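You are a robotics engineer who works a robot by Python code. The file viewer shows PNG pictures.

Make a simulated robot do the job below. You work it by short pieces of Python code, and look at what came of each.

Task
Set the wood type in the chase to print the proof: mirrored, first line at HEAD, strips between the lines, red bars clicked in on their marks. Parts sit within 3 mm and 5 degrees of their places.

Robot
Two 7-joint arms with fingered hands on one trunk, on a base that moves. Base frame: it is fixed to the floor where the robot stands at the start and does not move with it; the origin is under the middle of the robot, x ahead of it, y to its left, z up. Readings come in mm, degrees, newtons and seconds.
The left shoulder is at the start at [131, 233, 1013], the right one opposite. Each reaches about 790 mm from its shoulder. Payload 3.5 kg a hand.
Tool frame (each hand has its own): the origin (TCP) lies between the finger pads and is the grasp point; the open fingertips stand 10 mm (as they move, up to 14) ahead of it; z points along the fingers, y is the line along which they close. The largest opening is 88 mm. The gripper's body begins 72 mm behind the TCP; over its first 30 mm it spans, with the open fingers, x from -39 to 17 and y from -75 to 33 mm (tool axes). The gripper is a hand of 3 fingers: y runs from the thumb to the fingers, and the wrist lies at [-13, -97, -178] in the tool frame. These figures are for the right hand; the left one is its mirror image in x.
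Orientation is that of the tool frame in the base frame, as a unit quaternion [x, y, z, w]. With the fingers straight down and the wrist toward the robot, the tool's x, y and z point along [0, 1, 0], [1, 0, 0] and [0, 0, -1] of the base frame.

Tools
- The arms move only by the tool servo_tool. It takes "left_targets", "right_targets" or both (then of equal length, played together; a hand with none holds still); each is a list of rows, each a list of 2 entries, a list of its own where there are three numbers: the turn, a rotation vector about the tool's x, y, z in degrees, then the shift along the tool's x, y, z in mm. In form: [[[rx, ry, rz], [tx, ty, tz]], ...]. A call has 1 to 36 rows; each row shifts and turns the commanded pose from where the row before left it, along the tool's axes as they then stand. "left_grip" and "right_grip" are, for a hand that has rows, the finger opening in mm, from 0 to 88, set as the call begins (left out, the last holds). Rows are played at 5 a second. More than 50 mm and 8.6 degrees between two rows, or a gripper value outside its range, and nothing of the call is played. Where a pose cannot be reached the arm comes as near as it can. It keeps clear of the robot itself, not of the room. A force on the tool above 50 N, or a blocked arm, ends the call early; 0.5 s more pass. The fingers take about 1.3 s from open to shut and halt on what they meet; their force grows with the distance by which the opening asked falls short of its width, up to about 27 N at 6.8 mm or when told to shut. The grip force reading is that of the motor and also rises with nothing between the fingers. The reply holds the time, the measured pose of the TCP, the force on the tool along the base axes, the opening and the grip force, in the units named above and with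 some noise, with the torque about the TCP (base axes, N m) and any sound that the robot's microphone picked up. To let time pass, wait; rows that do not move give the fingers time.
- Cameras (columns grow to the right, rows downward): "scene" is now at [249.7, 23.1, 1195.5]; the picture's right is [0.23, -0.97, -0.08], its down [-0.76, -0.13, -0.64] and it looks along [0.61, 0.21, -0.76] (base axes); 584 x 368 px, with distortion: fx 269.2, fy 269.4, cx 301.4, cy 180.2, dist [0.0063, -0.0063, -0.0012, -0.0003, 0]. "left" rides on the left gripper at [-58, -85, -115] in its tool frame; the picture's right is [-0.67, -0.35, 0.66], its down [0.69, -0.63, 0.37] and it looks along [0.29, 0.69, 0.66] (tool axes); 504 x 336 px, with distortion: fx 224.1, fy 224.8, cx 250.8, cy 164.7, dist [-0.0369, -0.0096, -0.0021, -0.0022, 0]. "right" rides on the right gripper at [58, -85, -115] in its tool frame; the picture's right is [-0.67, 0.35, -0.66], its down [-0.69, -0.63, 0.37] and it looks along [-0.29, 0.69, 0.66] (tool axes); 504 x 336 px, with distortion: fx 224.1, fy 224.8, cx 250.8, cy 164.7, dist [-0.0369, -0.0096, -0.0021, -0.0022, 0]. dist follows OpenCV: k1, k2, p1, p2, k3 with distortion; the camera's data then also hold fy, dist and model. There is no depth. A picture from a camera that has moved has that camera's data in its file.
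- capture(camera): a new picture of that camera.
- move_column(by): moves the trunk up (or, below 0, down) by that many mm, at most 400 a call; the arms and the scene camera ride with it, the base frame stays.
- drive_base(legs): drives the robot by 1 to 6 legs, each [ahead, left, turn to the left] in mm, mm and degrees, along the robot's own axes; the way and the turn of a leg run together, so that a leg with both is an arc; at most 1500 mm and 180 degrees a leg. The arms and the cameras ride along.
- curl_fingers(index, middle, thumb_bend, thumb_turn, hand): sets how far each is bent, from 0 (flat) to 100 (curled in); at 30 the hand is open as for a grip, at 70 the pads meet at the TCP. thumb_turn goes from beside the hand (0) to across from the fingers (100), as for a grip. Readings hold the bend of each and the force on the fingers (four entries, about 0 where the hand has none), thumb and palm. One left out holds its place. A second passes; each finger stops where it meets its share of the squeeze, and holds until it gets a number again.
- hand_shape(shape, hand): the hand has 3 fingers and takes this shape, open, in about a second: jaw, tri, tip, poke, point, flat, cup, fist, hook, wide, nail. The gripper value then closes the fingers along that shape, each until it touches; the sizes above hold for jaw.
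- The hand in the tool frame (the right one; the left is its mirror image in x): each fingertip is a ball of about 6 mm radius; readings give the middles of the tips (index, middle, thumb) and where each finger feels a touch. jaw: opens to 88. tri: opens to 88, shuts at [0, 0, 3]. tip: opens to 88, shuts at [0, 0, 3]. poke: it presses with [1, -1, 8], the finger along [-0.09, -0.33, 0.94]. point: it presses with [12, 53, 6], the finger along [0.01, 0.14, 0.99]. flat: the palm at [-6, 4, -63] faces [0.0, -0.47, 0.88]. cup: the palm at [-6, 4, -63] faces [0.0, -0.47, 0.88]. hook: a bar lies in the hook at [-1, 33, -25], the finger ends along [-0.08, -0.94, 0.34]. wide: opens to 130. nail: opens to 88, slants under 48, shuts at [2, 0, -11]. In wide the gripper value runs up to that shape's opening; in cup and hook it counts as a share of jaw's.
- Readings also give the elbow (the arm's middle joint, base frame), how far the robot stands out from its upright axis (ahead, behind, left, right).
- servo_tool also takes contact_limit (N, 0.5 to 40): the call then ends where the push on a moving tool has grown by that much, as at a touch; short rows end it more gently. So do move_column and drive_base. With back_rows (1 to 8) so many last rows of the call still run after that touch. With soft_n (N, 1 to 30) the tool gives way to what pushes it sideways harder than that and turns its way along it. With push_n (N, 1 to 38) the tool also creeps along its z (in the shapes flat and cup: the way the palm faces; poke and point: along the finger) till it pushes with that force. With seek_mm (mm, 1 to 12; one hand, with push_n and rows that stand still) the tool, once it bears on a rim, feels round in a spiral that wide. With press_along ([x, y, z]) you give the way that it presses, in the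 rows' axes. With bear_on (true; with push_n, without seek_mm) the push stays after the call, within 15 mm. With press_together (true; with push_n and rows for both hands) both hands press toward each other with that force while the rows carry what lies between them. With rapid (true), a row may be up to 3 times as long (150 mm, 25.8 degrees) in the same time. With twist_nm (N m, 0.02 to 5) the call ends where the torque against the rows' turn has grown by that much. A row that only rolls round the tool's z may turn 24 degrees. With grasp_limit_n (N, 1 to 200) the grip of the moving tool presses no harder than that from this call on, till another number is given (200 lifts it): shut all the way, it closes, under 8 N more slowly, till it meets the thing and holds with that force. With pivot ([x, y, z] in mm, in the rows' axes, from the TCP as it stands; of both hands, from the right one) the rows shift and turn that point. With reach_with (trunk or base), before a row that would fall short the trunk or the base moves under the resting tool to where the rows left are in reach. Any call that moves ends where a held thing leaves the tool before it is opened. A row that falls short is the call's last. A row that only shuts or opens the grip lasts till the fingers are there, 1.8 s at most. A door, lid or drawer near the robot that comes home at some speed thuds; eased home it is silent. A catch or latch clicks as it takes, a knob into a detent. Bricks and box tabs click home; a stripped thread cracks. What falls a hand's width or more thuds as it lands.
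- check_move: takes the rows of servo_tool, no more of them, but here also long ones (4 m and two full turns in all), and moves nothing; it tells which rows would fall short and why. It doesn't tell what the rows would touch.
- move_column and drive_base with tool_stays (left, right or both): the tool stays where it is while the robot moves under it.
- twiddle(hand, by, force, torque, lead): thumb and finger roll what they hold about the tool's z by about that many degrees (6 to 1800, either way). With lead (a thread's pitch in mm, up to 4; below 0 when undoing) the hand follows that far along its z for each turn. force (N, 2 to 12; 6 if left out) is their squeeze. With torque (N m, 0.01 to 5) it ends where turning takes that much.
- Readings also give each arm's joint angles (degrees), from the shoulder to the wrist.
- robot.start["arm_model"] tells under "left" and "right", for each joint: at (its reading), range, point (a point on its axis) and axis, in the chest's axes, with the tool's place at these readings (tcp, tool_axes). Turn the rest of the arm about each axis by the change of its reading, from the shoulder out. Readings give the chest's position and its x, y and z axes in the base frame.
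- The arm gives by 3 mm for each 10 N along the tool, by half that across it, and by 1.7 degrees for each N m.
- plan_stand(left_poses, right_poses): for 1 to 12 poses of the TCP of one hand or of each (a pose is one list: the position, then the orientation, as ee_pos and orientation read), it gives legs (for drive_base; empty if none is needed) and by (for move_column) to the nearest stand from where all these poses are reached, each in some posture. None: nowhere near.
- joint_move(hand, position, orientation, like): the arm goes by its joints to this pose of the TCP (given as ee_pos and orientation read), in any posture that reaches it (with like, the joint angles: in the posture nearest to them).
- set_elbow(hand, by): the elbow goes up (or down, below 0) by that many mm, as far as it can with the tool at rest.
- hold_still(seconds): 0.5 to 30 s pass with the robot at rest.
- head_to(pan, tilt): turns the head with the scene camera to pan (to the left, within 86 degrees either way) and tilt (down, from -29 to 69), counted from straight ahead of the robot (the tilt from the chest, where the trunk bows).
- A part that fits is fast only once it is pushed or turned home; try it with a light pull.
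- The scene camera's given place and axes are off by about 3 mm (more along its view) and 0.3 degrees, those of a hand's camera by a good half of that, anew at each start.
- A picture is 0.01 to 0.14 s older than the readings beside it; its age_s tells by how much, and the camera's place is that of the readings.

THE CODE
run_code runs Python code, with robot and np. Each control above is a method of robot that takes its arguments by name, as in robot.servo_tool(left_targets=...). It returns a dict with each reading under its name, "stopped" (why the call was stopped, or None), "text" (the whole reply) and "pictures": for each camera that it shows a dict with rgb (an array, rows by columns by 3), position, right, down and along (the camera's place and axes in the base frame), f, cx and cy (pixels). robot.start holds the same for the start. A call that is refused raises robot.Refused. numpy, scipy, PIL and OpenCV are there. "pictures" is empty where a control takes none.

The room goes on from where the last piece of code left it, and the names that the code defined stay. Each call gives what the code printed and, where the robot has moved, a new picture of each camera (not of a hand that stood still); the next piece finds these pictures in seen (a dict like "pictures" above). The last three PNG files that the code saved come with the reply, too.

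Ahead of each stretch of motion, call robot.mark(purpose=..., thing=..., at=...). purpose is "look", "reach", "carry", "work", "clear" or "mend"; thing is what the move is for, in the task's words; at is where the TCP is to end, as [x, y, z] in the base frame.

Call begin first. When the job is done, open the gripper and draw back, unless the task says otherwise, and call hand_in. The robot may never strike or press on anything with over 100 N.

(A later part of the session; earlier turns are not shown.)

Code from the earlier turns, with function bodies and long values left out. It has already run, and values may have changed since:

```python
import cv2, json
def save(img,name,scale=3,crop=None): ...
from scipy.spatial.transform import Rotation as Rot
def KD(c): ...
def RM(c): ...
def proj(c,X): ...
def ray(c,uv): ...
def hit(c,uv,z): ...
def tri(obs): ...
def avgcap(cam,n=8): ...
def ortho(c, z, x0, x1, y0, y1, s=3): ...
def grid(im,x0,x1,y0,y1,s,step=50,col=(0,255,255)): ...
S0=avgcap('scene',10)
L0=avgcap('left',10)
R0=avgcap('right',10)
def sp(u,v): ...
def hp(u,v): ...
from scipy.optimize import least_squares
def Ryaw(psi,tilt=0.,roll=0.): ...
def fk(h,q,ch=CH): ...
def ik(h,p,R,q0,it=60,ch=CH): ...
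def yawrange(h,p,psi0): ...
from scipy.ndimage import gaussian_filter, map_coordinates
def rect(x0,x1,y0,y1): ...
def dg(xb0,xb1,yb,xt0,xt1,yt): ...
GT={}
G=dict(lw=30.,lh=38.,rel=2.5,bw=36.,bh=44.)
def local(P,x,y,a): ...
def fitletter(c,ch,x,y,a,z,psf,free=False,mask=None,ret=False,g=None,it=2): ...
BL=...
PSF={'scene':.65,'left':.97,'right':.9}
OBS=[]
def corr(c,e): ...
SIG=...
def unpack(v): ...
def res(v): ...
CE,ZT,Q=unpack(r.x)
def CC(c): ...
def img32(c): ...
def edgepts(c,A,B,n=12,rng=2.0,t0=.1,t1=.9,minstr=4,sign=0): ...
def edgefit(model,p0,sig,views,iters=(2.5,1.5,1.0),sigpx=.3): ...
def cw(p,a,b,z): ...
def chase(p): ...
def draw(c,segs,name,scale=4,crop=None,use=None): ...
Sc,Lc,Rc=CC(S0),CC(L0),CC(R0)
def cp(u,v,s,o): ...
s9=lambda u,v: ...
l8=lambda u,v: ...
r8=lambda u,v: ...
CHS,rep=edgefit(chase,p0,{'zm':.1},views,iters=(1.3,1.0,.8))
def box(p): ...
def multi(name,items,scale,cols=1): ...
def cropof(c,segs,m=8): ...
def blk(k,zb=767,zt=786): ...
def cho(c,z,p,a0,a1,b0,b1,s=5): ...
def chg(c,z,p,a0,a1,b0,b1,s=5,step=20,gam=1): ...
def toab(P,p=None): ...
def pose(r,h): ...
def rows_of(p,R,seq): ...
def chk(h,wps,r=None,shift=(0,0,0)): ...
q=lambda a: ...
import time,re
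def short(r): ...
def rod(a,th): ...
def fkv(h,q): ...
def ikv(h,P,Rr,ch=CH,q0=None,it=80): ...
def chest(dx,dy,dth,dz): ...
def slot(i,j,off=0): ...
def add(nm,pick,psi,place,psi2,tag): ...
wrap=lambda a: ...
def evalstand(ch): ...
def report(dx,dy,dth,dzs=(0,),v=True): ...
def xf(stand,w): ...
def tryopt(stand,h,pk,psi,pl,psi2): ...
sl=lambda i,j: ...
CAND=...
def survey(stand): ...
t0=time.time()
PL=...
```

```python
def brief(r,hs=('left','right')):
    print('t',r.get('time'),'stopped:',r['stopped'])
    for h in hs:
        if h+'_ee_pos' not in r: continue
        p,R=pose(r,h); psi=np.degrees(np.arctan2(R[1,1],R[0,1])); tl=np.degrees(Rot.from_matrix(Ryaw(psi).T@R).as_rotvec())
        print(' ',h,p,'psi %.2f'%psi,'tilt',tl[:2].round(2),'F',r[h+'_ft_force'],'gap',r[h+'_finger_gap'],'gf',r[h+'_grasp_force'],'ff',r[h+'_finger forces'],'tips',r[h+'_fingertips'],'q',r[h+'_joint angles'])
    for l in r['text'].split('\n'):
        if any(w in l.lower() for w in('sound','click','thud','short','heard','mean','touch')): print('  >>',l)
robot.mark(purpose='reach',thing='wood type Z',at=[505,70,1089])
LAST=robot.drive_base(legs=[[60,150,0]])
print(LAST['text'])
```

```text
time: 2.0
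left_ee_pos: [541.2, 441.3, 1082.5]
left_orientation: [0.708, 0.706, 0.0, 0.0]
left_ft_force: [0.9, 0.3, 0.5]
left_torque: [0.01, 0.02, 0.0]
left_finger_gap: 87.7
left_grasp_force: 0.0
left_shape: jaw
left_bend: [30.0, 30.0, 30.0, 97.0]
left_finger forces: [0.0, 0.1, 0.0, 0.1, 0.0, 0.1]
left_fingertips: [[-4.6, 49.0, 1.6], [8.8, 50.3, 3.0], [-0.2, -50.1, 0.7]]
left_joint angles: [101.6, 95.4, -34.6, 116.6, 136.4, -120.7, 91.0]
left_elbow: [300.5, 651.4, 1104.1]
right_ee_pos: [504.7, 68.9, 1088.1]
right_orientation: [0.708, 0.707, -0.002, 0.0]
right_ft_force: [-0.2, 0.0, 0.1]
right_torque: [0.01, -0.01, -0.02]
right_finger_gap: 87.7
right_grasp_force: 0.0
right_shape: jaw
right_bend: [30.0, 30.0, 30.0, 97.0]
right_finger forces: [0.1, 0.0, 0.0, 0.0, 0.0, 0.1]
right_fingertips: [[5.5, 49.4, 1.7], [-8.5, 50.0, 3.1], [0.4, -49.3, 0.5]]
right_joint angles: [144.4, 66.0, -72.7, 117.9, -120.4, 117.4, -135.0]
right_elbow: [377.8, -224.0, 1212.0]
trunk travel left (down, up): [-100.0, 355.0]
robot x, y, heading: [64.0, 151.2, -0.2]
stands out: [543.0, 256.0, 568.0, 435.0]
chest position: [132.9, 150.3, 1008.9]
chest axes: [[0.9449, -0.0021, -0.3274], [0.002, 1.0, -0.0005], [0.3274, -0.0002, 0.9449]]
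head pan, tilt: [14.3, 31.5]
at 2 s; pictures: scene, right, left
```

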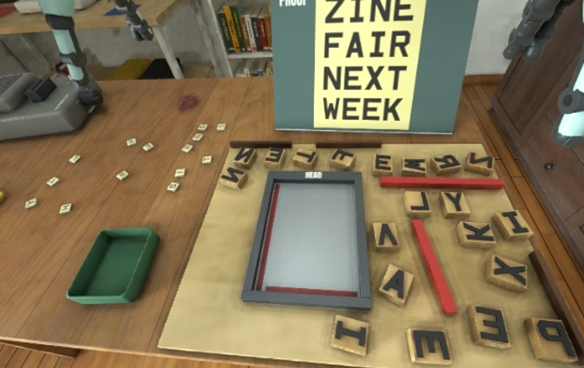

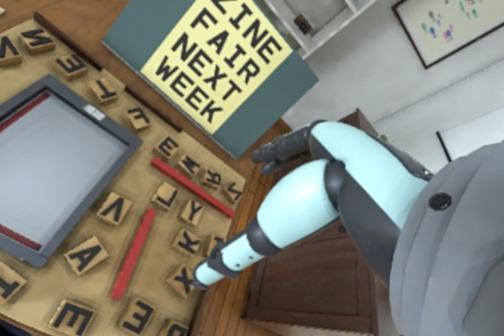

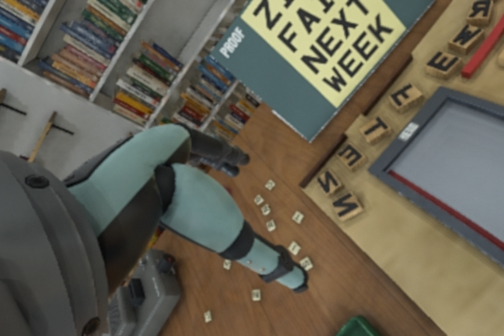

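```python
def cap(cam,n=6):
    c=avgcap(cam,n); c['name']=cam; return c
for i in range(3):
    c=robot.capture(camera='left')['pictures']['left']; print(c['position'],c['along'])
print(seen['left']['position'],LAST['left_ee_pos'])
S1v,L1v,R1v=cap('scene'),cap('left'),cap('right')
VIEWS=[S0,L0,R0]
def observe(c,ks=None,skip=(),maxrms=.11,mask=None,v=True):
    cc=CC(c); out=[]; H,W=c['rgb'].shape[:2]
    for k in (ks or [k for k in BL if k not in GONE]):
        if k in skip: continue
        x,y,a=BL[k]; u=proj(cc,np.array([[x,y,ZT]]))[0]
        if not(12<u[0]<W-12 and 12<u[1]<H-12): continue
        r=fitletter(cc,k[0],x,y,a,ZT,PSF[c['name']],mask=mask)
        if r is None: continue
        d=r['p']-[x,y,a]; good=r['rms']<maxrms and r['con']>45 and np.abs(d[:2]).max()<6 and abs(d[2])<5
        if v: print(f"{k}:{d.round(1).tolist()} {r['rms']:.2f}{'' if good else ' BAD'}",end=' | ')
        if good: out.append((c,k,r['uv'],r['p'][2],.12+r['rms']))
    if v: print()
    return out
GONE=set()
for c,sk in ((S1v,()),(L1v,()),(R1v,('X','I1','K','P'))):
    print(c['name']); OBS+=observe(c,skip=sk,maxrms=.13); VIEWS.append(c)
def bundle(vs=(.5,.05),v=True):
    global CE,ZT
    VS=[c for c in VIEWS if any(o[0] is c for o in OBS)]; keys=sorted({o[1] for o in OBS}); nk=len(keys); ki={k:i for i,k in enumerate(keys)}
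    per=[(np.array([ki[o[1]] for o in OBS if o[0] is c]),np.array([o[2] for o in OBS if o[0] is c]),np.array([o[4] for o in OBS if o[0] is c])) for c in VS]
    nm=('scene','left','right'); sv=np.array([vs[0]]*3+[vs[1]]*3)
    def res(x):
        E={n:x[6*i:6*i+6] for i,n in enumerate(nm)}; Q=np.c_[x[19:19+2*nk].reshape(-1,2),np.full(nk,x[18])]; D=x[19+2*nk:].reshape(-1,6)
        o=[E[n]/SIG[n] for n in nm]+[(D/sv).ravel()]+[np.array([(x[18]-ZPRI[0])/ZPRI[1]])]
        for c,d,(ii,uv,s) in zip(VS,D,per): o.append(((proj(corr(c,E[c['name']]+d),Q[ii])-uv)/s[:,None]).ravel())
        return np.concatenate(o)
    x0=np.r_[np.concatenate([CE[n] for n in nm]),ZT,np.concatenate([BL[k][:2] for k in keys]),np.zeros(6*len(VS))]
    r=least_squares(res,x0,loss='soft_l1',f_scale=1.5,x_scale='jac'); x=r.x
    CE={n:x[6*i:6*i+6] for i,n in enumerate(nm)}; ZT=x[18]
    for k in keys: BL[k]=[*x[19+2*ki[k]:21+2*ki[k]],np.median([o[3] for o in OBS if o[1]==k])]
    for c,d in zip(VS,x[19+2*nk:].reshape(-1,6)): c['d']=d
    sd=np.sqrt(np.diag(np.linalg.inv(r.jac.T@r.jac)))
    if v: print({n:e.round(2).tolist() for n,e in CE.items()},'ZT %.2f +-%.2f'%(ZT,sd[18]),'xy sd',sd[19:21].round(2),'rms',np.sqrt(np.mean(r.fun[19+6*len(VS):]**2)).round(2)); print('view d',[(c['name'][0],c['d'].round(2).tolist()) for c in VS[-6:]])
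ZPRI=(789,20)
bundle()
print({k:np.round(v,1).tolist() for k,v in BL.items()})
save(S1v['rgb'],'s.png',7,(380,170,584,368))
```

```text
[ 455.4  383.7 1197.3] [ 0.6938  0.2824 -0.6625]
[ 455.4  383.7 1197.3] [ 0.6938  0.2824 -0.6625]
[ 455.4  383.7 1197.3] [ 0.6938  0.2824 -0.6625]
[ 455.4  383.7 1197.3] [541.2, 441.3, 1082.5]
scene
Z:[-1.3, -2.0, 0.1] 0.08 | I1:[-1.2, -1.9, -0.6] 0.06 | N1:[-0.7, -2.0, -0.2] 0.06 | N2:[-0.8, -2.3, 0.0] 0.09 | E1:[-0.8, -2.1, 0.5] 0.10 | T:[-1.0, -2.0, -0.1] 0.05 | F:[-1.1, -2.3, -0.0] 0.06 | E2:[-1.0, -2.1, -0.2] 0.06 | W:[-1.2, -1.9, 0.8] 0.07 | R:[-1.2, -2.1, 0.4] 0.08 | K:[-0.9, -2.0, 0.3] 0.07 | X:[-1.0, -1.8, -0.1] 0.06 | A:[-0.7, -2.0, -0.2] 0.13 | I2:[-0.8, -1.7, 0.2] 0.14 BAD | E3:[-0.7, -1.7, -0.2] 0.22 BAD | E4:[-0.9, -1.6, -0.4] 0.15 BAD | P:[-1.1, -1.4, 0.0] 0.14 BAD | V:[-1.1, -2.1, -0.6] 0.08 | L:[-0.8, -1.9, 0.4] 0.08 | Y:[-0.9, -2.0, -0.2] 0.07 | 
left
N1:[-1.5, -1.7, 0.1] 0.04 | N2:[-1.4, -2.1, 0.8] 0.05 | E1:[-1.3, -2.1, 0.6] 0.06 | T:[-1.2, -2.1, 0.3] 0.04 | F:[-1.6, -2.4, -0.1] 0.05 | E2:[-1.1, -2.3, 0.4] 0.05 | W:[-1.2, -2.3, 0.2] 0.08 | 
right
Z:[-2.6, -1.8, 0.8] 0.06 | N2:[-2.7, -2.8, -0.4] 0.06 | E1:[-2.5, -2.5, 0.0] 0.07 | T:[-2.6, -2.3, 0.2] 0.05 | F:[-2.8, -2.1, -0.0] 0.05 | E2:[-2.5, -2.1, 1.1] 0.04 | W:[-2.5, -1.7, 0.1] 0.06 | R:[-2.2, -2.2, 1.3] 0.07 | A:[-2.1, -1.9, -0.3] 0.05 | E3:[-1.9, -2.0, -0.5] 0.11 | E4:[-2.2, -2.2, -0.5] 0.06 | V:[-2.0, -1.9, -0.0] 0.06 | L:[-2.1, -1.9, -0.4] 0.06 | Y:[-2.3, -2.0, -0.3] 0.07 | 
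{'scene': [-2.32, -2.12, 3.95, 0.21, 0.06, -0.01], 'left': [0.85, -0.59, -0.62, -0.11, 0.12, -0.04], 'right': [-0.3, 0.2, -1.06, 0.05, -0.03, -0.01]} ZT 794.21 +-1.79 xy sd [1.32 1.02] rms 0.26
view d [('s', [0.01, -0.04, 0.08, 0.0, 0.01, 0.01]), ('l', [0.02, -0.02, -0.33, -0.02, 0.02, -0.01]), ('r', [-0.21, 0.32, -0.15, -0.02, -0.02, -0.02]), ('s', [-0.13, -0.07, -0.02, 0.01, -0.01, -0.01]), ('l', [0.12, -0.07, 0.28, -0.0, -0.01, 0.0]), ('r', [0.15, -0.27, 0.09, 0.03, 0.01, 0.02])]
{'Z': [745.7, -46.5, -103.3], 'I1': [609.2, -74.1, 17.2], 'N1': [628.7, 431.0, -100.4], 'N2': [687.3, 428.3, -5.5], 'E1': [698.2, 362.6, -1.0], 'T': [706.8, 296.3, -101.1], 'F': [715.1, 217.7, 73.5], 'E2': [711.4, 136.0, 181.2], 'W': [715.8, 76.2, -91.5], 'R': [732.8, 16.5, -67.2], 'K': [580.8, -16.1, -84.5], 'X': [522.7, -48.5, -102.8], 'A': [473.6, 106.0, -17.8], 'I2': [394.0, 162.7, 88.0], 'E3': [402.6, 64.2, 99.5], 'E4': [443.0, -10.5, 1.8], 'P': [441.7, -81.6, 5.5], 'V': [549.7, 123.9, 191.3], 'L': [626.0, 72.2, 7.9], 'Y': [634.9, 10.4, 9.4]}
at 2 s; pictures: s.png
```

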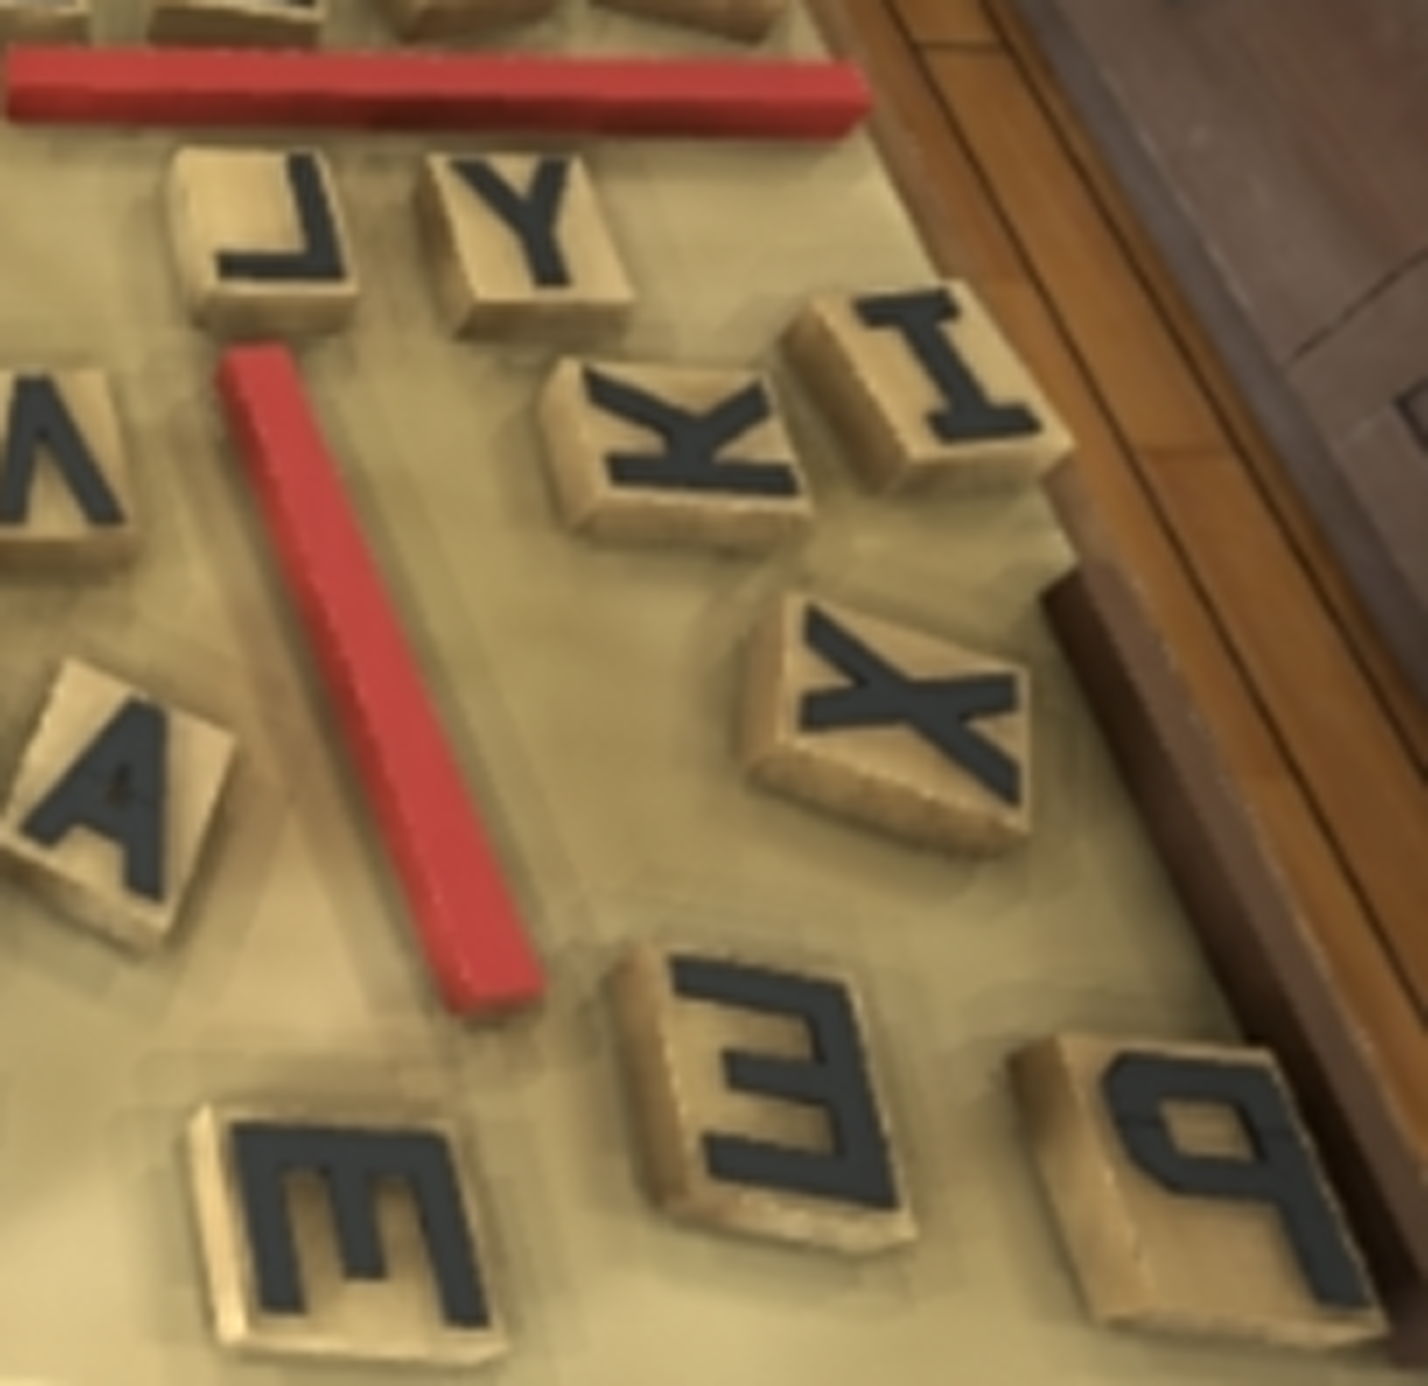

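```python
def Rw(w): return Ryaw(w[3],*(list(w[4:6])+[0,0])[:2])
def w6(w): return np.array((list(w)+[0,0])[:6],float)
def tow(p,R,near=None):
    psi=np.degrees(np.arctan2(R[1,1],R[0,1]))
    if near is not None: psi=near+wrap(psi-near)
    f=lambda v:Rot.from_matrix(Ryaw(*v).T@R).as_rotvec()
    v=least_squares(f,[psi,0,0]).x
    return np.r_[p,v]
def dense(wps,blend=30):
    W=[w6(w) for w in wps]; out=[W[0]]
    for i in range(1,len(W)):
        if i<len(W)-1:
            a,b,c=W[i-1],W[i],W[i+1]; la=max(np.linalg.norm((b-a)[:3]),1e-6); lc=max(np.linalg.norm((c-b)[:3]),1e-6)
            bl=blend[i-1] if hasattr(blend,'__len__') else blend
            s=b+(a-b)*min(bl/la,.5); e=b+(c-b)*min(bl/lc,.5)
            out+=list(np.linspace(out[-1],s,30)[1:])
            for t in np.linspace(0,1,20)[1:]: out.append((1-t)**2*s+2*t*(1-t)*b+t*t*e)
        else: out+=list(np.linspace(out[-1],W[i],30)[1:])
    return np.array(out)
def timing(D,v=40,wv=7.5,acc=11,vlow=None):
    d=np.diff(D,axis=0); L=np.maximum(np.linalg.norm(d[:,:3],axis=1),np.linalg.norm(d[:,3:],axis=1)*v/wv)+1e-9
    s=np.r_[0,np.cumsum(L)]; ss=np.linspace(0,s[-1],400); m=(ss[1:]+ss[:-1])/2
    sp_=np.minimum(v,np.sqrt(2*acc*np.minimum(m,s[-1]-m))+1.0)
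    T=np.r_[0,np.cumsum(np.diff(ss)/sp_)]
    return s,ss,T
def sample(D,tm,n):
    s,ss,T=tm; q=np.interp(np.linspace(0,T[-1],n+1)[1:],T,ss)
    return np.array([np.interp(q,s,D[:,j]) for j in range(6)]).T
CMD={}; PSI={'left':0.,'right':0.}; LOG=[]
def meas(h,r=None):
    return tow(*pose(r or LAST,h),near=PSI[h])
def plan(paths,blend=30,v=40,acc=11,n=None,start=None,hold=0):
    DD={};TM={};S={}
    for h,w in paths.items():
        S[h]=w6(start[h]) if start and h in start else CMD[h]
        DD[h]=dense([S[h]]+list(w),blend[h] if isinstance(blend,dict) else blend); TM[h]=timing(DD[h],v,7.5,acc)
    n=n or int(np.ceil(max(t[2][-1] for t in TM.values()))); n=min(max(n,1),36-hold)
    rows={}
    for h in paths:
        Wp=sample(DD[h],TM[h],n)
        rows[h+'_targets']=rows_of(S[h][:3],Rw(S[h]),[(w[:3],Rw(w)) for w in Wp])+[[[0,0,0],[0,0,0]]]*hold
    return rows
def go(left=None,right=None,lg=None,rg=None,blend=30,v=40,acc=11,n=None,hold=0,check=True,quiet=False,force=False,**kw):
    global LAST
    paths={h:w for h,w in(('left',left),('right',right)) if w is not None}
    rows=plan(paths,blend,v,acc,n,hold=hold)
    if check:
        t=robot.check_move(**rows)['text']
        if 'fall short' in t:
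            print('CHECK:',t[:500])
            if not force: raise RuntimeError('not played')
    if lg is not None: kw['left_grip']=lg
    if rg is not None: kw['right_grip']=rg
    LAST=robot.servo_tool(**rows,**kw)
    for h,w in paths.items():
        PSI[h]=w[-1][3]; CMD[h]=w6(w[-1])
        if LAST['stopped']: CMD[h]=meas(h)
    LOG.append((dict(CMD),LAST))
    if not quiet:
        brief(LAST,list(paths))
        for h in paths: print('   rows',len(rows[h+'_targets']),'meas-cmd',(meas(h)-w6(paths[h][-1])).round(2))
    return LAST
CMD['left']=w6([540.3,441.3,1081.3,0]); CMD['right']=w6([504.7,69.0,1088.5,0])
x,y,a=BL['Z']
robot.mark(purpose='reach',thing='wood type Z',at=[x,y,ZT-6])
r=go(right=[(x-8,y,ZT+75,a),(x,y,ZT+30,a)],rg=58,blend=40)
print(r['text']); print(r['pictures'].keys())
```

```text
t 6.7 stopped: None
  right [745.2 -49.1 826. ] psi -103.44 tilt [-0.25 -0.2 ] F [-0.1, -0.1, 0.4] gap 59.6 gf 0.1 ff [0.1, 0.0, 0.0, 0.0, 0.0, 0.0] tips [[4.6, 34.4, 4.1], [-9.2, 35.2, 3.1], [0.4, -36.5, 2.5]] q [115.6, 27.4, -105.3, 37.6, -135.9, 132.2, -96.3]
   rows 18 meas-cmd [-0.51 -2.56  1.79 -0.18 -0.25 -0.2 ]
time: 6.7
left_ee_pos: [541.2, 441.4, 1082.3]
left_orientation: [0.708, 0.706, 0.0, 0.0]
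left_ft_force: [0.6, 0.6, 0.5]
left_torque: [0.0, -0.01, 0.03]
left_finger_gap: 87.7
left_grasp_force: 0.1
left_shape: jaw
left_bend: [30.0, 30.0, 30.0, 97.0]
left_finger forces: [0.0, 0.1, 0.1, 0.1, 0.0, 0.1]
left_fingertips: [[-4.6, 49.0, 1.6], [8.8, 50.3, 3.0], [-0.2, -50.1, 0.7]]
left_joint angles: [101.7, 95.5, -34.5, 116.8, 136.5, -120.7, 91.1]
left_elbow: [300.2, 651.0, 1107.9]
right_ee_pos: [745.2, -49.1, 826.0]
right_orientation: [0.993, -0.117, -0.002, 0.002]
right_ft_force: [-0.1, -0.1, 0.4]
right_torque: [0.03, 0.0, -0.05]
right_finger_gap: 59.6
right_grasp_force: 0.1
right_shape: jaw
right_bend: [44.0, 44.0, 43.0, 99.0]
right_finger forces: [0.1, 0.0, 0.0, 0.0, 0.0, 0.0]
right_fingertips: [[4.6, 34.4, 4.1], [-9.2, 35.2, 3.1], [0.4, -36.5, 2.5]]
right_joint angles: [115.6, 27.4, -105.3, 37.6, -135.9, 132.2, -96.3]
right_elbow: [494.2, -72.2, 1048.1]
right joints allow a turn about the tool's z of: [0.0, -130.0]
trunk travel left (down, up): [-100.0, 355.0]
robot x, y, heading: [63.9, 151.0, -0.2]
stands out: [786.0, 256.0, 569.0, 302.0]
chest position: [133.3, 151.3, 1008.2]
chest axes: [[0.9446, -0.0023, -0.3282], [0.0021, 1.0, -0.001], [0.3282, 0.0002, 0.9446]]
head pan, tilt: [14.3, 31.5]
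dict_keys([])
at 7 s; pictures: scene, right
```

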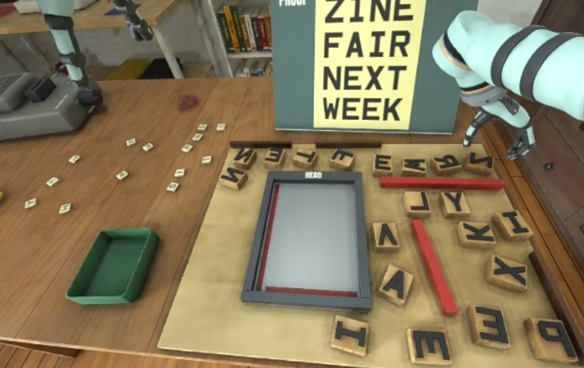

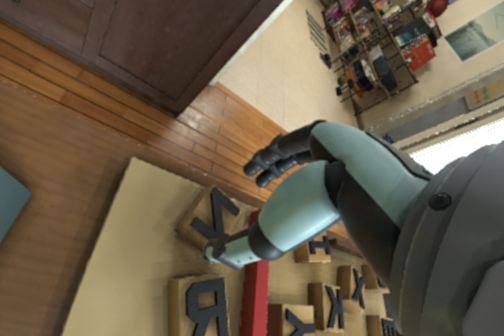

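```python
R2v=cap('right',6)
MOUNT={'left':np.array([-58,-85,-115.]),'right':np.array([58,-85,-115.])}
def camtool(c,r,h):
    p,R=pose(r,h); return R.T@(c['position']-p),RM(c)@R
for c,r,h in ((R0,robot.start,'right'),(R2v,LAST,'right'),(L0,robot.start,'left'),(L1v,LAST,'left')):
    o,M=camtool(c,r,h); print(h,o.round(2),M.round(4).tolist())
def blk(k,zt=None): 
    zt=zt or ZT; return dict(x=BL[k][0],y=BL[k][1],yaw=BL[k][2],L=44,w=36,zt=zt-3,zb=zt-23)
def segsof(ks): return {k+n:s for k in ks for n,s in box(blk(k)).items()}
def handmask(c,grow=3):
    # teal shells of the hand, and what lies close to them
    I=cv2.GaussianBlur(img32(c),(0,0),1); t=(I[...,1]-I[...,0]>10)&(I[...,1]>60)
    return ~cv2.dilate(t.astype(np.uint8),np.ones((2*grow+1,)*2,np.uint8)).astype(bool)
m=handmask(R2v,5)
o=observe(R2v,['Z','R','Y','K','X'],mask=m,maxrms=.16)
draw(CC(R2v),segsof(['Z','R','Y','K']),'r.png',6,(150,130,400,336))
```

```text
right [  57.34  -84.36 -116.46] [[-0.6705, 0.3474, -0.6556], [-0.6851, -0.6291, 0.3674], [-0.2848, 0.6954, 0.6598]]
right [  57.88  -85.18 -114.88] [[-0.6698, 0.3492, -0.6553], [-0.6858, -0.6292, 0.3656], [-0.2847, 0.6943, 0.661]]
left [ -58.   -84.5 -115.5] [[-0.6713, -0.3484, 0.6542], [0.6848, -0.6292, 0.3676], [0.2836, 0.6948, 0.661]]
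left [ -57.94  -85.64 -115.  ] [[-0.6723, -0.3485, 0.6531], [0.6835, -0.6311, 0.3668], [0.2843, 0.693, 0.6625]]
Z:[-2.0, -3.5, 0.1] 0.23 BAD | R:[-2.1, -3.2, -1.2] 0.24 BAD | K:[-1.9, -3.4, 0.2] 0.09 | X:[-1.6, -3.6, -0.4] 0.10 |
at 7 s; pictures: r.png
```

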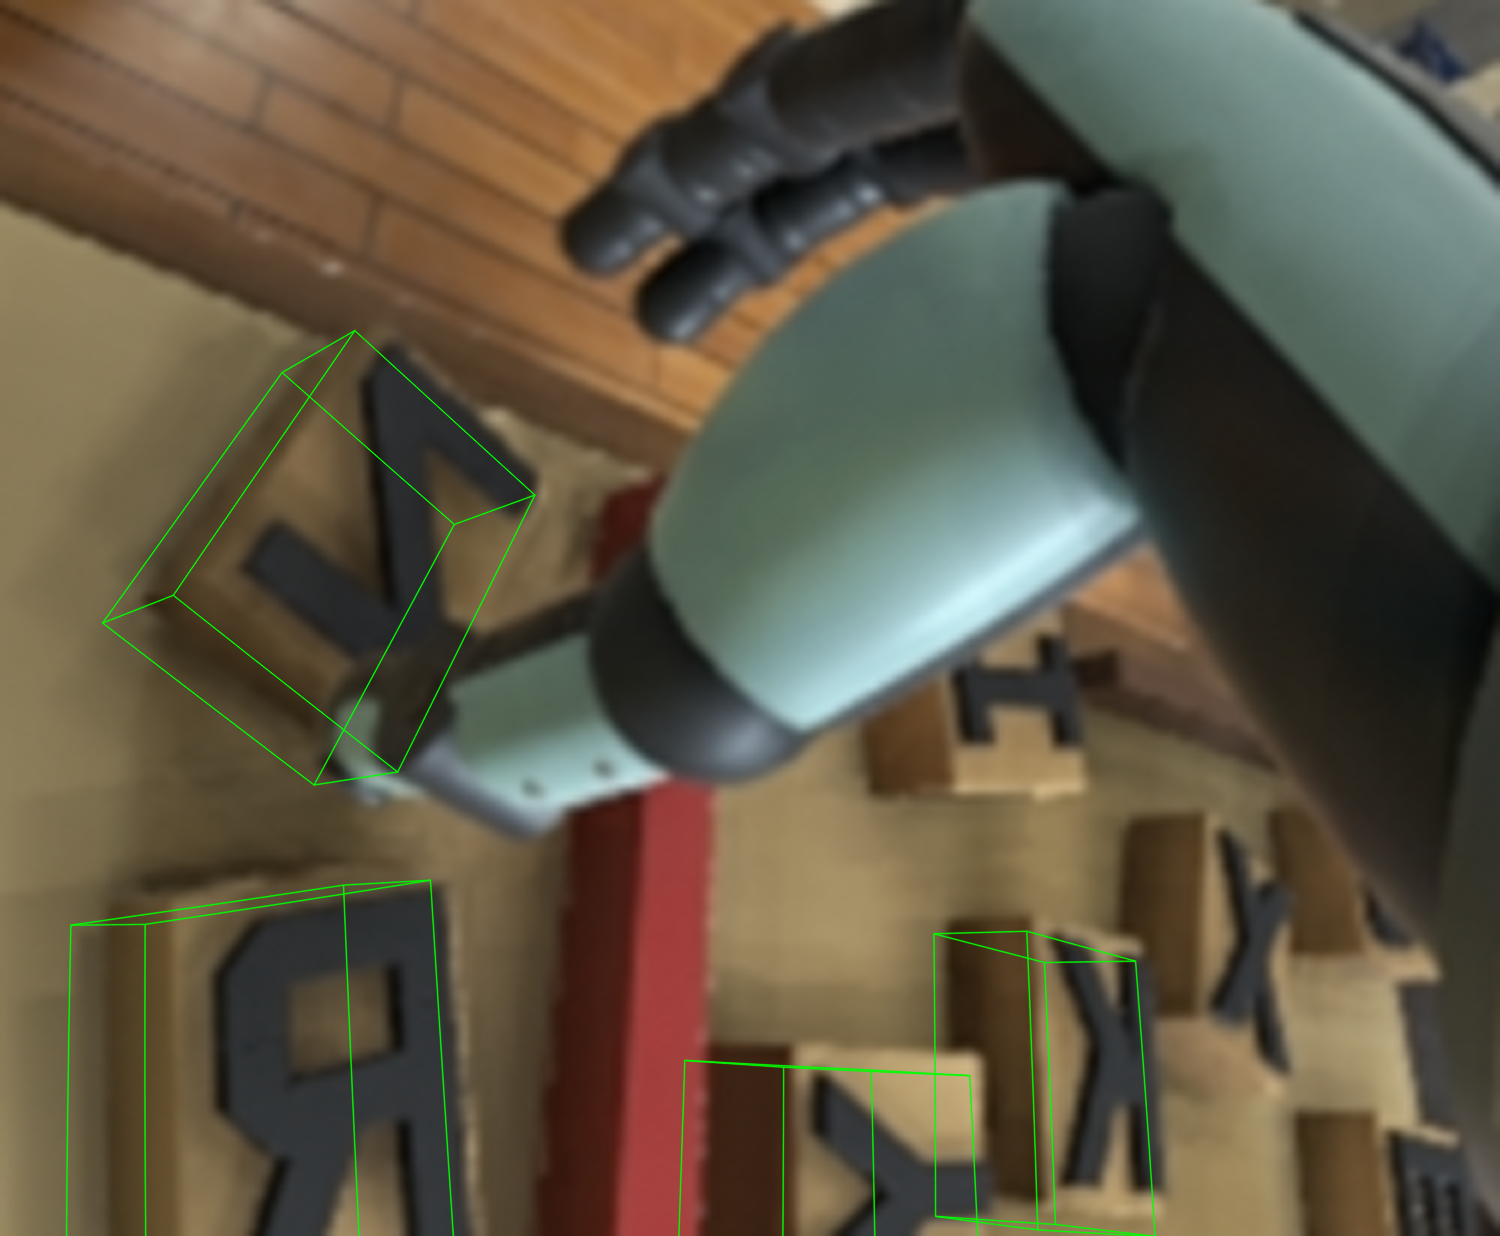

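```python
def chroma(c):
    I=img32(c); D=(I[...,0]-I[...,2])/(I[...,0]+I[...,2]+8)
    c2=dict(c); c2['f32']=(np.clip(D,-.1,.45)*400+50)[...,None].repeat(3,2); return c2
def observe(c,ks=None,skip=(),maxrms=.13,mask=None,v=True,mode='auto',store=None,zs=None):
    cc=CC(c); ch=chroma(cc); out=[]; H,W=c['rgb'].shape[:2]
    for k in (ks or [k for k in BL if k not in GONE]):
        if k in skip: continue
        x,y,a=BL[k]; z=ZT+(DZ if k in GONE else 0); u=proj(cc,np.array([[x,y,z]]))[0]
        if not(8<u[0]<W-8 and 8<u[1]<H-8): continue
        rs=[fitletter(q,k[0],x,y,a,z,PSF[c['name']]*f,mask=mask) for q,f in ((cc,1),(ch,1.15))]
        if rs[0] is None or rs[1] is None: continue
        j=int(rs[1]['rms']<rs[0]['rms']); r=rs[j]
        d=r['p']-[x,y,a]; good=r['rms']<maxrms and r['con']>40 and np.abs(d[:2]).max()<8 and abs(d[2])<6 and r['vis']>.5
        if v: print(f"{k}:{d.round(1).tolist()} {'ic'[j]}{r['rms']:.2f}"+(f" ({(rs[1-j]['p']-[x,y,a]).round(1).tolist()} {rs[1-j]['rms']:.2f})" if v==2 else '')+('' if good else ' BAD'),end=' | ')
        if store is not None and good: store[k]=r['p']
        if good: out.append((c,k,r['uv'],r['p'][2],(.12+r['rms'])*max(1,np.sqrt(r['n']/600))))
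    if v: print()
    return out
DZ=7.
o=observe(R2v,['Z','R','Y','K','X'],mask=m,maxrms=.2,v=2)
o2=observe(S1v,['E3','E4','I2','P','A','K','T'],v=2)
```

```text
Z:[-3.1, -3.7, -0.3] c0.18 ([-2.0, -3.5, 0.1] 0.23) | R:[-3.3, -3.1, -1.7] c0.19 ([-2.1, -3.2, -1.2] 0.24) | K:[-1.9, -3.4, 0.2] i0.09 ([-4.7, -3.5, -0.2] 0.21) | X:[-1.6, -3.6, -0.4] i0.10 ([-5.1, -4.2, 1.0] 0.23) | 
E3:[-0.1, 0.1, -0.4] c0.17 ([-0.0, 0.1, 0.2] 0.24) BAD | E4:[-0.1, 0.3, 0.1] i0.16 ([0.2, -0.1, 1.0] 0.20) BAD | I2:[0.0, 0.1, 0.4] i0.15 ([0.2, 0.5, 0.3] 0.16) BAD | P:[-0.4, 0.3, -0.5] i0.15 ([0.2, -0.2, -0.3] 0.17) BAD | A:[0.1, -0.3, -0.0] i0.13 ([0.2, 0.0, 0.3] 0.21) | K:[0.0, -0.2, 0.3] i0.08 ([0.6, -1.1, 0.4] 0.29) | T:[-0.2, 0.0, -0.2] i0.05 ([0.1, 1.8, 2.5] 0.40) |
at 7 s; pictures: none, as the robot has not moved
```

```python
def fitletter(c,ch,x,y,a,z,psf,free=False,mask=None,g=None,it=2,show=False):
    g=g or G; SS=3
    for _ in range(it):
        ar=np.radians(a); up=np.array([np.cos(ar),np.sin(ar)]); lf=np.array([-np.sin(ar),np.cos(ar)])
        cs=np.array([[*(np.array([x,y])+i*lf*23+j*up*27),z] for i in(-1,1) for j in(-1,1)])
        uv=proj(c,cs); H,W=c['rgb'].shape[:2]
        if uv.min()<-5000: return None
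        u0,v0=np.maximum(np.floor(uv.min(0)).astype(int)-3,0); u1,v1=np.minimum(np.ceil(uv.max(0)).astype(int)+4,[W,H])
        if u1-u0<8 or v1-v0<8: return None
        if (u1-u0)*(v1-v0)>3000: SS=2
        U,V=np.meshgrid(u0+(np.arange((u1-u0)*SS)+.5)/SS-.5,v0+(np.arange((v1-v0)*SS)+.5)/SS-.5)
        d=ray(c,np.c_[U.ravel(),V.ravel()]).reshape(U.shape+(3,)); d=d/d[...,2:3]; o=c['position']
        def at(zz): return o+d*(zz-o[2])
        def down(m): return m.reshape(v1-v0,SS,u1-u0,SS).mean((1,3))
        lu,lv=local(at(z-g['rel']),x,y,a)
        roi=down(((np.abs(lu)<g['bw']/2-.3)&(np.abs(lv)<g['bh']/2-.3)).astype(float))>.6
        full=abs(cv2.contourArea(uv[[0,1,3,2]].astype(np.float32)))*36*44/46/54
        if mask is not None: roi&=mask[v0:v1,u0:u1]
        if roi.sum()<40: return None
        I=img32(c)[v0:v1,u0:u1,0][roi]
        yy,xx=np.nonzero(roi); xx=(xx-xx.mean())/10; yy=(yy-yy.mean())/10; sc=np.sqrt(full/36/44)
        def masks(p):
            lw,lh,rel,ps=(p[3:] if free else (g['lw'],g['lh'],g['rel'],psf)); m=0
            for zz in (z-rel,z-rel/2,z):
                lu,lv=local(at(zz),*p[:3]); mt=map_coordinates(GT[ch],[(lv/lh+.5)*400+99.5,(lu/lw+.5)*400+99.5],order=1); m=np.maximum(m,mt)
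            m=down(m); return gaussian_filter(m,ps)[roi],gaussian_filter(down(mt),ps)[roi],m
        p0=np.array([x,y,a]+([g['lw'],g['lh'],g['rel'],psf] if free else []))
        ao=gaussian_filter(masks(p0)[2],max(2.5,4*sc))[roi]; ao=ao-ao.mean()
        def res(p):
            m,mt,_=masks(p); w=1-m
            A=np.c_[np.ones_like(m),m,xx*w,yy*w,ao*w]
            if sc>1: A=np.c_[A,xx*xx*w,yy*yy*w,xx*yy*w]
            k=np.linalg.lstsq(A,I,rcond=None)[0]; res.con=np.sum((A@k-k[0]-k[1])*w)/np.sum(w*w)
            return A@k-I
        r=least_squares(lambda dp:res(p0+dp-1),np.ones(len(p0)),diff_step=.03,loss='soft_l1',f_scale=8,max_nfev=25)
        p=p0+r.x-1; x,y,a=p[:3]
    rr=res(p)
    return dict(p=p,rms=np.sqrt(np.mean(rr**2))/max(1,res.con),con=res.con,n=int(roi.sum()),vis=roi.sum()/max(full,1),uv=proj(c,np.array([[x,y,z]]))[0])
def observe(c,ks=None,skip=(),maxrms=.16,mask=None,v=True,store=None,minvis=.5):
    cc=CC(c); out=[]; H,W=c['rgb'].shape[:2]
    for k in (ks or [k for k in BL if k not in GONE]):
        if k in skip: continue
        x,y,a=BL[k]; z=ZT+(DZ if k in GONE else 0); u=proj(cc,np.array([[x,y,z]]))[0]
        if not(8<u[0]<W-8 and 8<u[1]<H-8): continue
        r=fitletter(cc,k[0],x,y,a,z,PSF[c['name']],mask=mask,it=3)
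        if r is None: continue
        d=r['p']-[x,y,a]; good=r['rms']<maxrms and r['con']>25 and np.abs(d[:2]).max()<8 and abs(d[2])<6 and r['vis']>minvis
        if v: print(f"{k}:{d.round(1).tolist()} {r['rms']:.2f}"+('' if good else ' BAD'),end=' | ')
        if store is not None and good: store[k]=r['p']
        if good: out.append((c,k,r['uv'],r['p'][2],(.12+r['rms'])*max(1,np.sqrt(r['n']/600))))
    if v: print()
    return out
def addmask(m,polys,s=1,o=(0,0)):
    m=m.astype(np.uint8)
    for p in polys: cv2.fillPoly(m,[np.round(np.array(p)/s+o).astype(np.int32)],0)
    return m.astype(bool)
m=addmask(handmask(R2v,3),[[(320,700),(440,615),(600,570),(600,850),(320,830)]],6,(150,130))
for k in('Z','R'):
    r=fitletter(CC(R2v),k,BL[k][0]-2,BL[k][1]-3.4,BL[k][2],ZT,.9,free=True,mask=m); print(k,r)
OBS=[]
for c,sk in ((S0,()),(L0,()),(R0,()),(S1v,()),(L1v,()),(R1v,('X','I1','K','P'))): OBS+=observe(c,skip=sk,v=False)
OBS+=observe(R2v,['Z','R','Y','K','X'],mask=m,maxrms=.2); VIEWS.append(R2v)
for c in (S0,L0,R0): c['pre']=True
ODO=np.zeros(3)
def odo(c,o):
    if not c.get('pre'): return c
    Rz=Rot.from_euler('z',o[2],degrees=True).as_matrix(); c2=dict(c); c2['position']=Rz@c['position']+[o[0],o[1],0]
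    for k in('right','down','along'): c2[k]=Rz@c[k]
    return c2
def CC(c,d=False): return corr(odo(c,ODO),CE[c['name']]+(c['d'] if d and 'd' in c else 0))
def bundle(vs=(.6,.07),v=True):
    global CE,ZT,ODO
    VS=[c for c in VIEWS if any(o[0] is c for o in OBS)]; keys=sorted({o[1] for o in OBS}); nk=len(keys); ki={k:i for i,k in enumerate(keys)}
    per=[(np.array([ki[o[1]] for o in OBS if o[0] is c]),np.array([o[2] for o in OBS if o[0] is c]),np.array([o[4] for o in OBS if o[0] is c])) for c in VS]
    nm=('scene','left','right'); sv=np.array([vs[0]]*3+[vs[1]]*3)
    def res(x):
        E={n:x[6*i:6*i+6] for i,n in enumerate(nm)}; Q=np.c_[x[22:22+2*nk].reshape(-1,2),np.full(nk,x[18])]; D=x[22+2*nk:].reshape(-1,6)
        o=[E[n]/SIG[n] for n in nm]+[(D/sv).ravel()]+[np.array([(x[18]-ZPRI[0])/ZPRI[1]]),x[19:22]/[2,2,.2]]
        for c,d,(ii,uv,s) in zip(VS,D,per): o.append(((proj(corr(odo(c,x[19:22]),E[c['name']]+d),Q[ii])-uv)/s[:,None]).ravel())
        return np.concatenate(o)
    x0=np.r_[np.concatenate([CE[n] for n in nm]),ZT,ODO,np.concatenate([BL0.get(k,BL[k])[:2] for k in keys]),np.concatenate([c.get('d',np.zeros(6)) for c in VS])]
    r=least_squares(res,x0,loss='soft_l1',f_scale=2,x_scale='jac'); x=r.x
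    CE={n:x[6*i:6*i+6] for i,n in enumerate(nm)}; ZT=x[18]; ODO=x[19:22]
    for k in keys:
        BL0[k]=[*x[22+2*ki[k]:24+2*ki[k]],np.median([o[3] for o in OBS if o[1]==k])]
        if k not in GONE: BL[k]=list(BL0[k])
    for c,d in zip(VS,x[22+2*nk:].reshape(-1,6)): c['d']=d
    sd=np.sqrt(np.diag(np.linalg.inv(r.jac.T@r.jac)))
    if v: print({n:e.round(2).tolist() for n,e in CE.items()},'ZT %.2f +-%.2f'%(ZT,sd[18]),'odo',ODO.round(2),'xy sd',sd[22:24].round(2),'rms',np.sqrt(np.mean(r.fun[22+6*len(VS):]**2)).round(2)); print('view d',[(c['name'][0],c['d'].round(2).tolist()) for c in VS[-7:]])
BL0={}
bundle(); print({k:np.round(v,1).tolist() for k,v in BL.items()})
o=observe(R2v,['Z','R','Y','K','X'],mask=m,maxrms=.2)
draw(CC(R2v,True),segsof(['Z','R','Y','K']),'r.png',6,(150,130,400,336))
```

```text
Z {'p': array([ 7.43587017e+02, -4.99566300e+01, -1.02845509e+02,  2.94715430e+01,
        3.66344790e+01,  2.38958960e+00,  5.49262461e-01]), 'rms': np.float64(0.12024515950198329), 'con': np.float64(52.7017077459849), 'n': 1843, 'vis': np.float64(0.8335639471618465), 'uv': array([217.50828974, 215.79958274])}
R {'p': array([ 7.30420459e+02,  1.25020487e+01, -6.61262664e+01,  2.83412846e+01,
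        3.59306895e+01,  3.59336481e+00,  7.30043281e-01]), 'rms': np.float64(0.16377314233042092), 'con': np.float64(57.47294100138907), 'n': 2818, 'vis': np.float64(0.7581829794759156), 'uv': array([207.76938434, 310.9849395 ])}
Z:[-2.2, -3.6, -0.1] 0.13 | R:[-2.5, -3.4, -2.3] 0.18 | K:[-1.8, -3.4, 0.3] 0.09 | X:[-1.7, -3.7, -0.2] 0.09 | 
{'scene': [-2.56, -1.59, 2.04, 0.15, 0.12, 0.06], 'left': [1.15, -0.2, -1.95, -0.07, 0.17, 0.01], 'right': [-0.27, 1.3, -2.72, -0.02, -0.0, 0.01]} ZT 794.62 +-1.38 odo [-0.76 -0.31  0.  ] xy sd [0.69 0.66] rms 0.27
view d [('s', [-0.08, -0.16, 0.22, 0.02, 0.01, 0.02]), ('l', [-0.06, -0.04, -0.31, -0.02, 0.03, -0.01]), ('r', [-0.03, 0.19, -0.02, -0.01, -0.02, -0.03]), ('s', [-0.11, 0.03, -0.16, -0.0, -0.0, -0.01]), ('l', [0.33, -0.01, 0.15, -0.01, 0.02, 0.01]), ('r', [0.18, -0.03, -0.03, 0.02, 0.01, 0.02]), ('r', [-0.22, 0.13, -0.16, -0.02, 0.01, 0.01])]
{'Z': [743.5, -47.9, -103.6], 'I1': [606.8, -75.3, 17.1], 'N1': [627.0, 430.2, -100.4], 'N2': [685.6, 427.3, -5.8], 'E1': [696.5, 361.7, -0.4], 'T': [705.0, 295.4, -101.1], 'F': [712.9, 216.6, 73.5], 'E2': [709.3, 134.9, 181.1], 'W': [713.7, 75.0, -91.6], 'R': [730.7, 15.4, -67.2], 'K': [578.6, -17.2, -84.2], 'X': [520.4, -49.6, -102.9], 'A': [471.4, 105.1, -17.7], 'I2': [391.8, 162.1, 88.3], 'E3': [400.4, 63.5, 99.7], 'E4': [440.7, -11.5, 1.8], 'P': [439.3, -82.7, 4.8], 'V': [547.4, 123.0, 191.3], 'L': [624.0, 71.3, 8.4], 'Y': [632.7, 9.3, 9.4]}
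Z:[-0.2, -0.4, 0.2] 0.13 | R:[-0.5, -0.3, -2.1] 0.18 | K:[-0.2, -0.3, -0.0] 0.09 | X:[-0.2, -0.4, -0.1] 0.09 |
at 7 s; pictures: r.png
```

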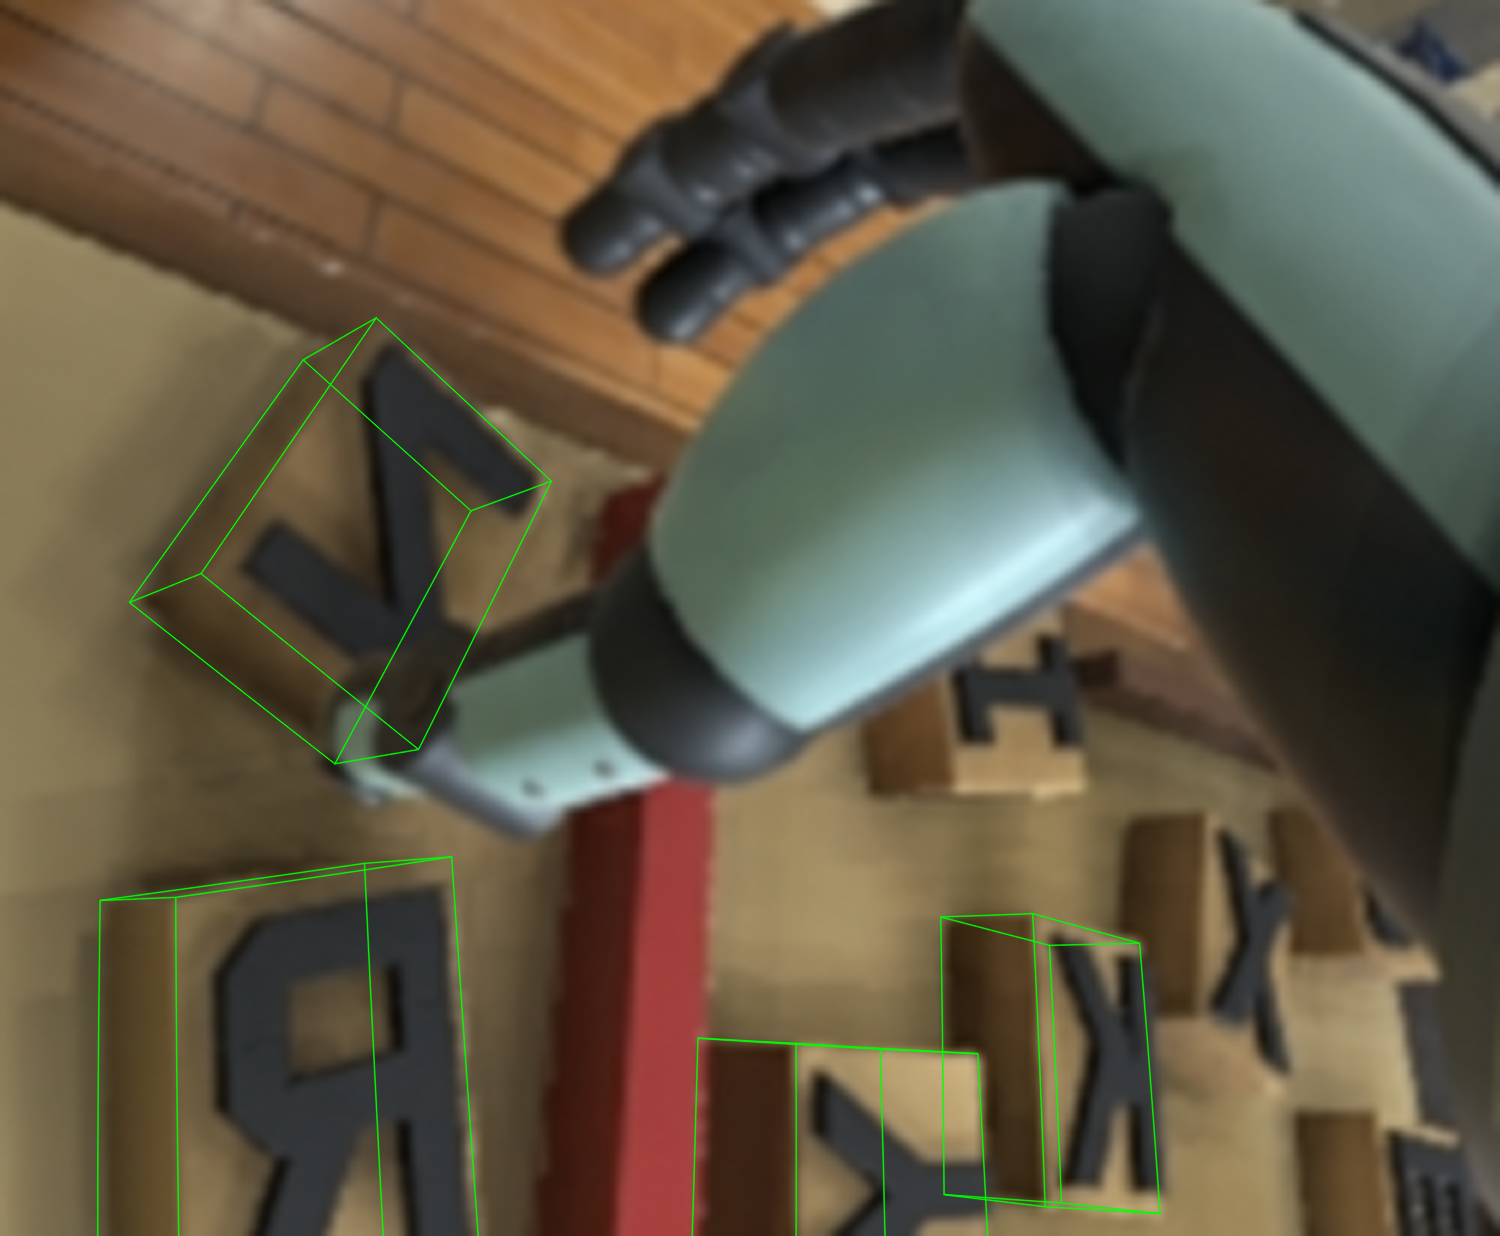

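```python
def tipsw(r,h):
    p,R=pose(r,h); return p+np.array(r[h+'_fingertips'])@R.T
def circles(c,T,rad=6):
    s={}
    for i,t in enumerate(T):
        d=t-c['position']; d/=np.linalg.norm(d); u=np.cross(d,[0,0,1.]); u/=np.linalg.norm(u); w=np.cross(d,u)
        A=np.linspace(0,2*np.pi,17)
        for j in range(16): s[f't{i}_{j}']=(t+rad*(u*np.cos(A[j])+w*np.sin(A[j])),t+rad*(u*np.cos(A[j+1])+w*np.sin(A[j+1])))
    return s
T=tipsw(LAST,'right'); print(T.round(1))
S2v=cap('scene',4)
multi('r.png',[(CC(R2v),circles(CC(R2v),T),(190,140,300,280)),(R2v,circles(R2v,T),(190,140,300,280))],8,2)
draw(CC(S2v),{**circles(CC(S2v),T),**segsof(['Z'])},'s.png',11,(440,90,550,185))
```

```text
[[741.7 -83.6 822. ]
 [728.1 -81.2 823.1]
 [754.1 -13.7 823.3]]
at 7 s; pictures: r.png, s.png
```

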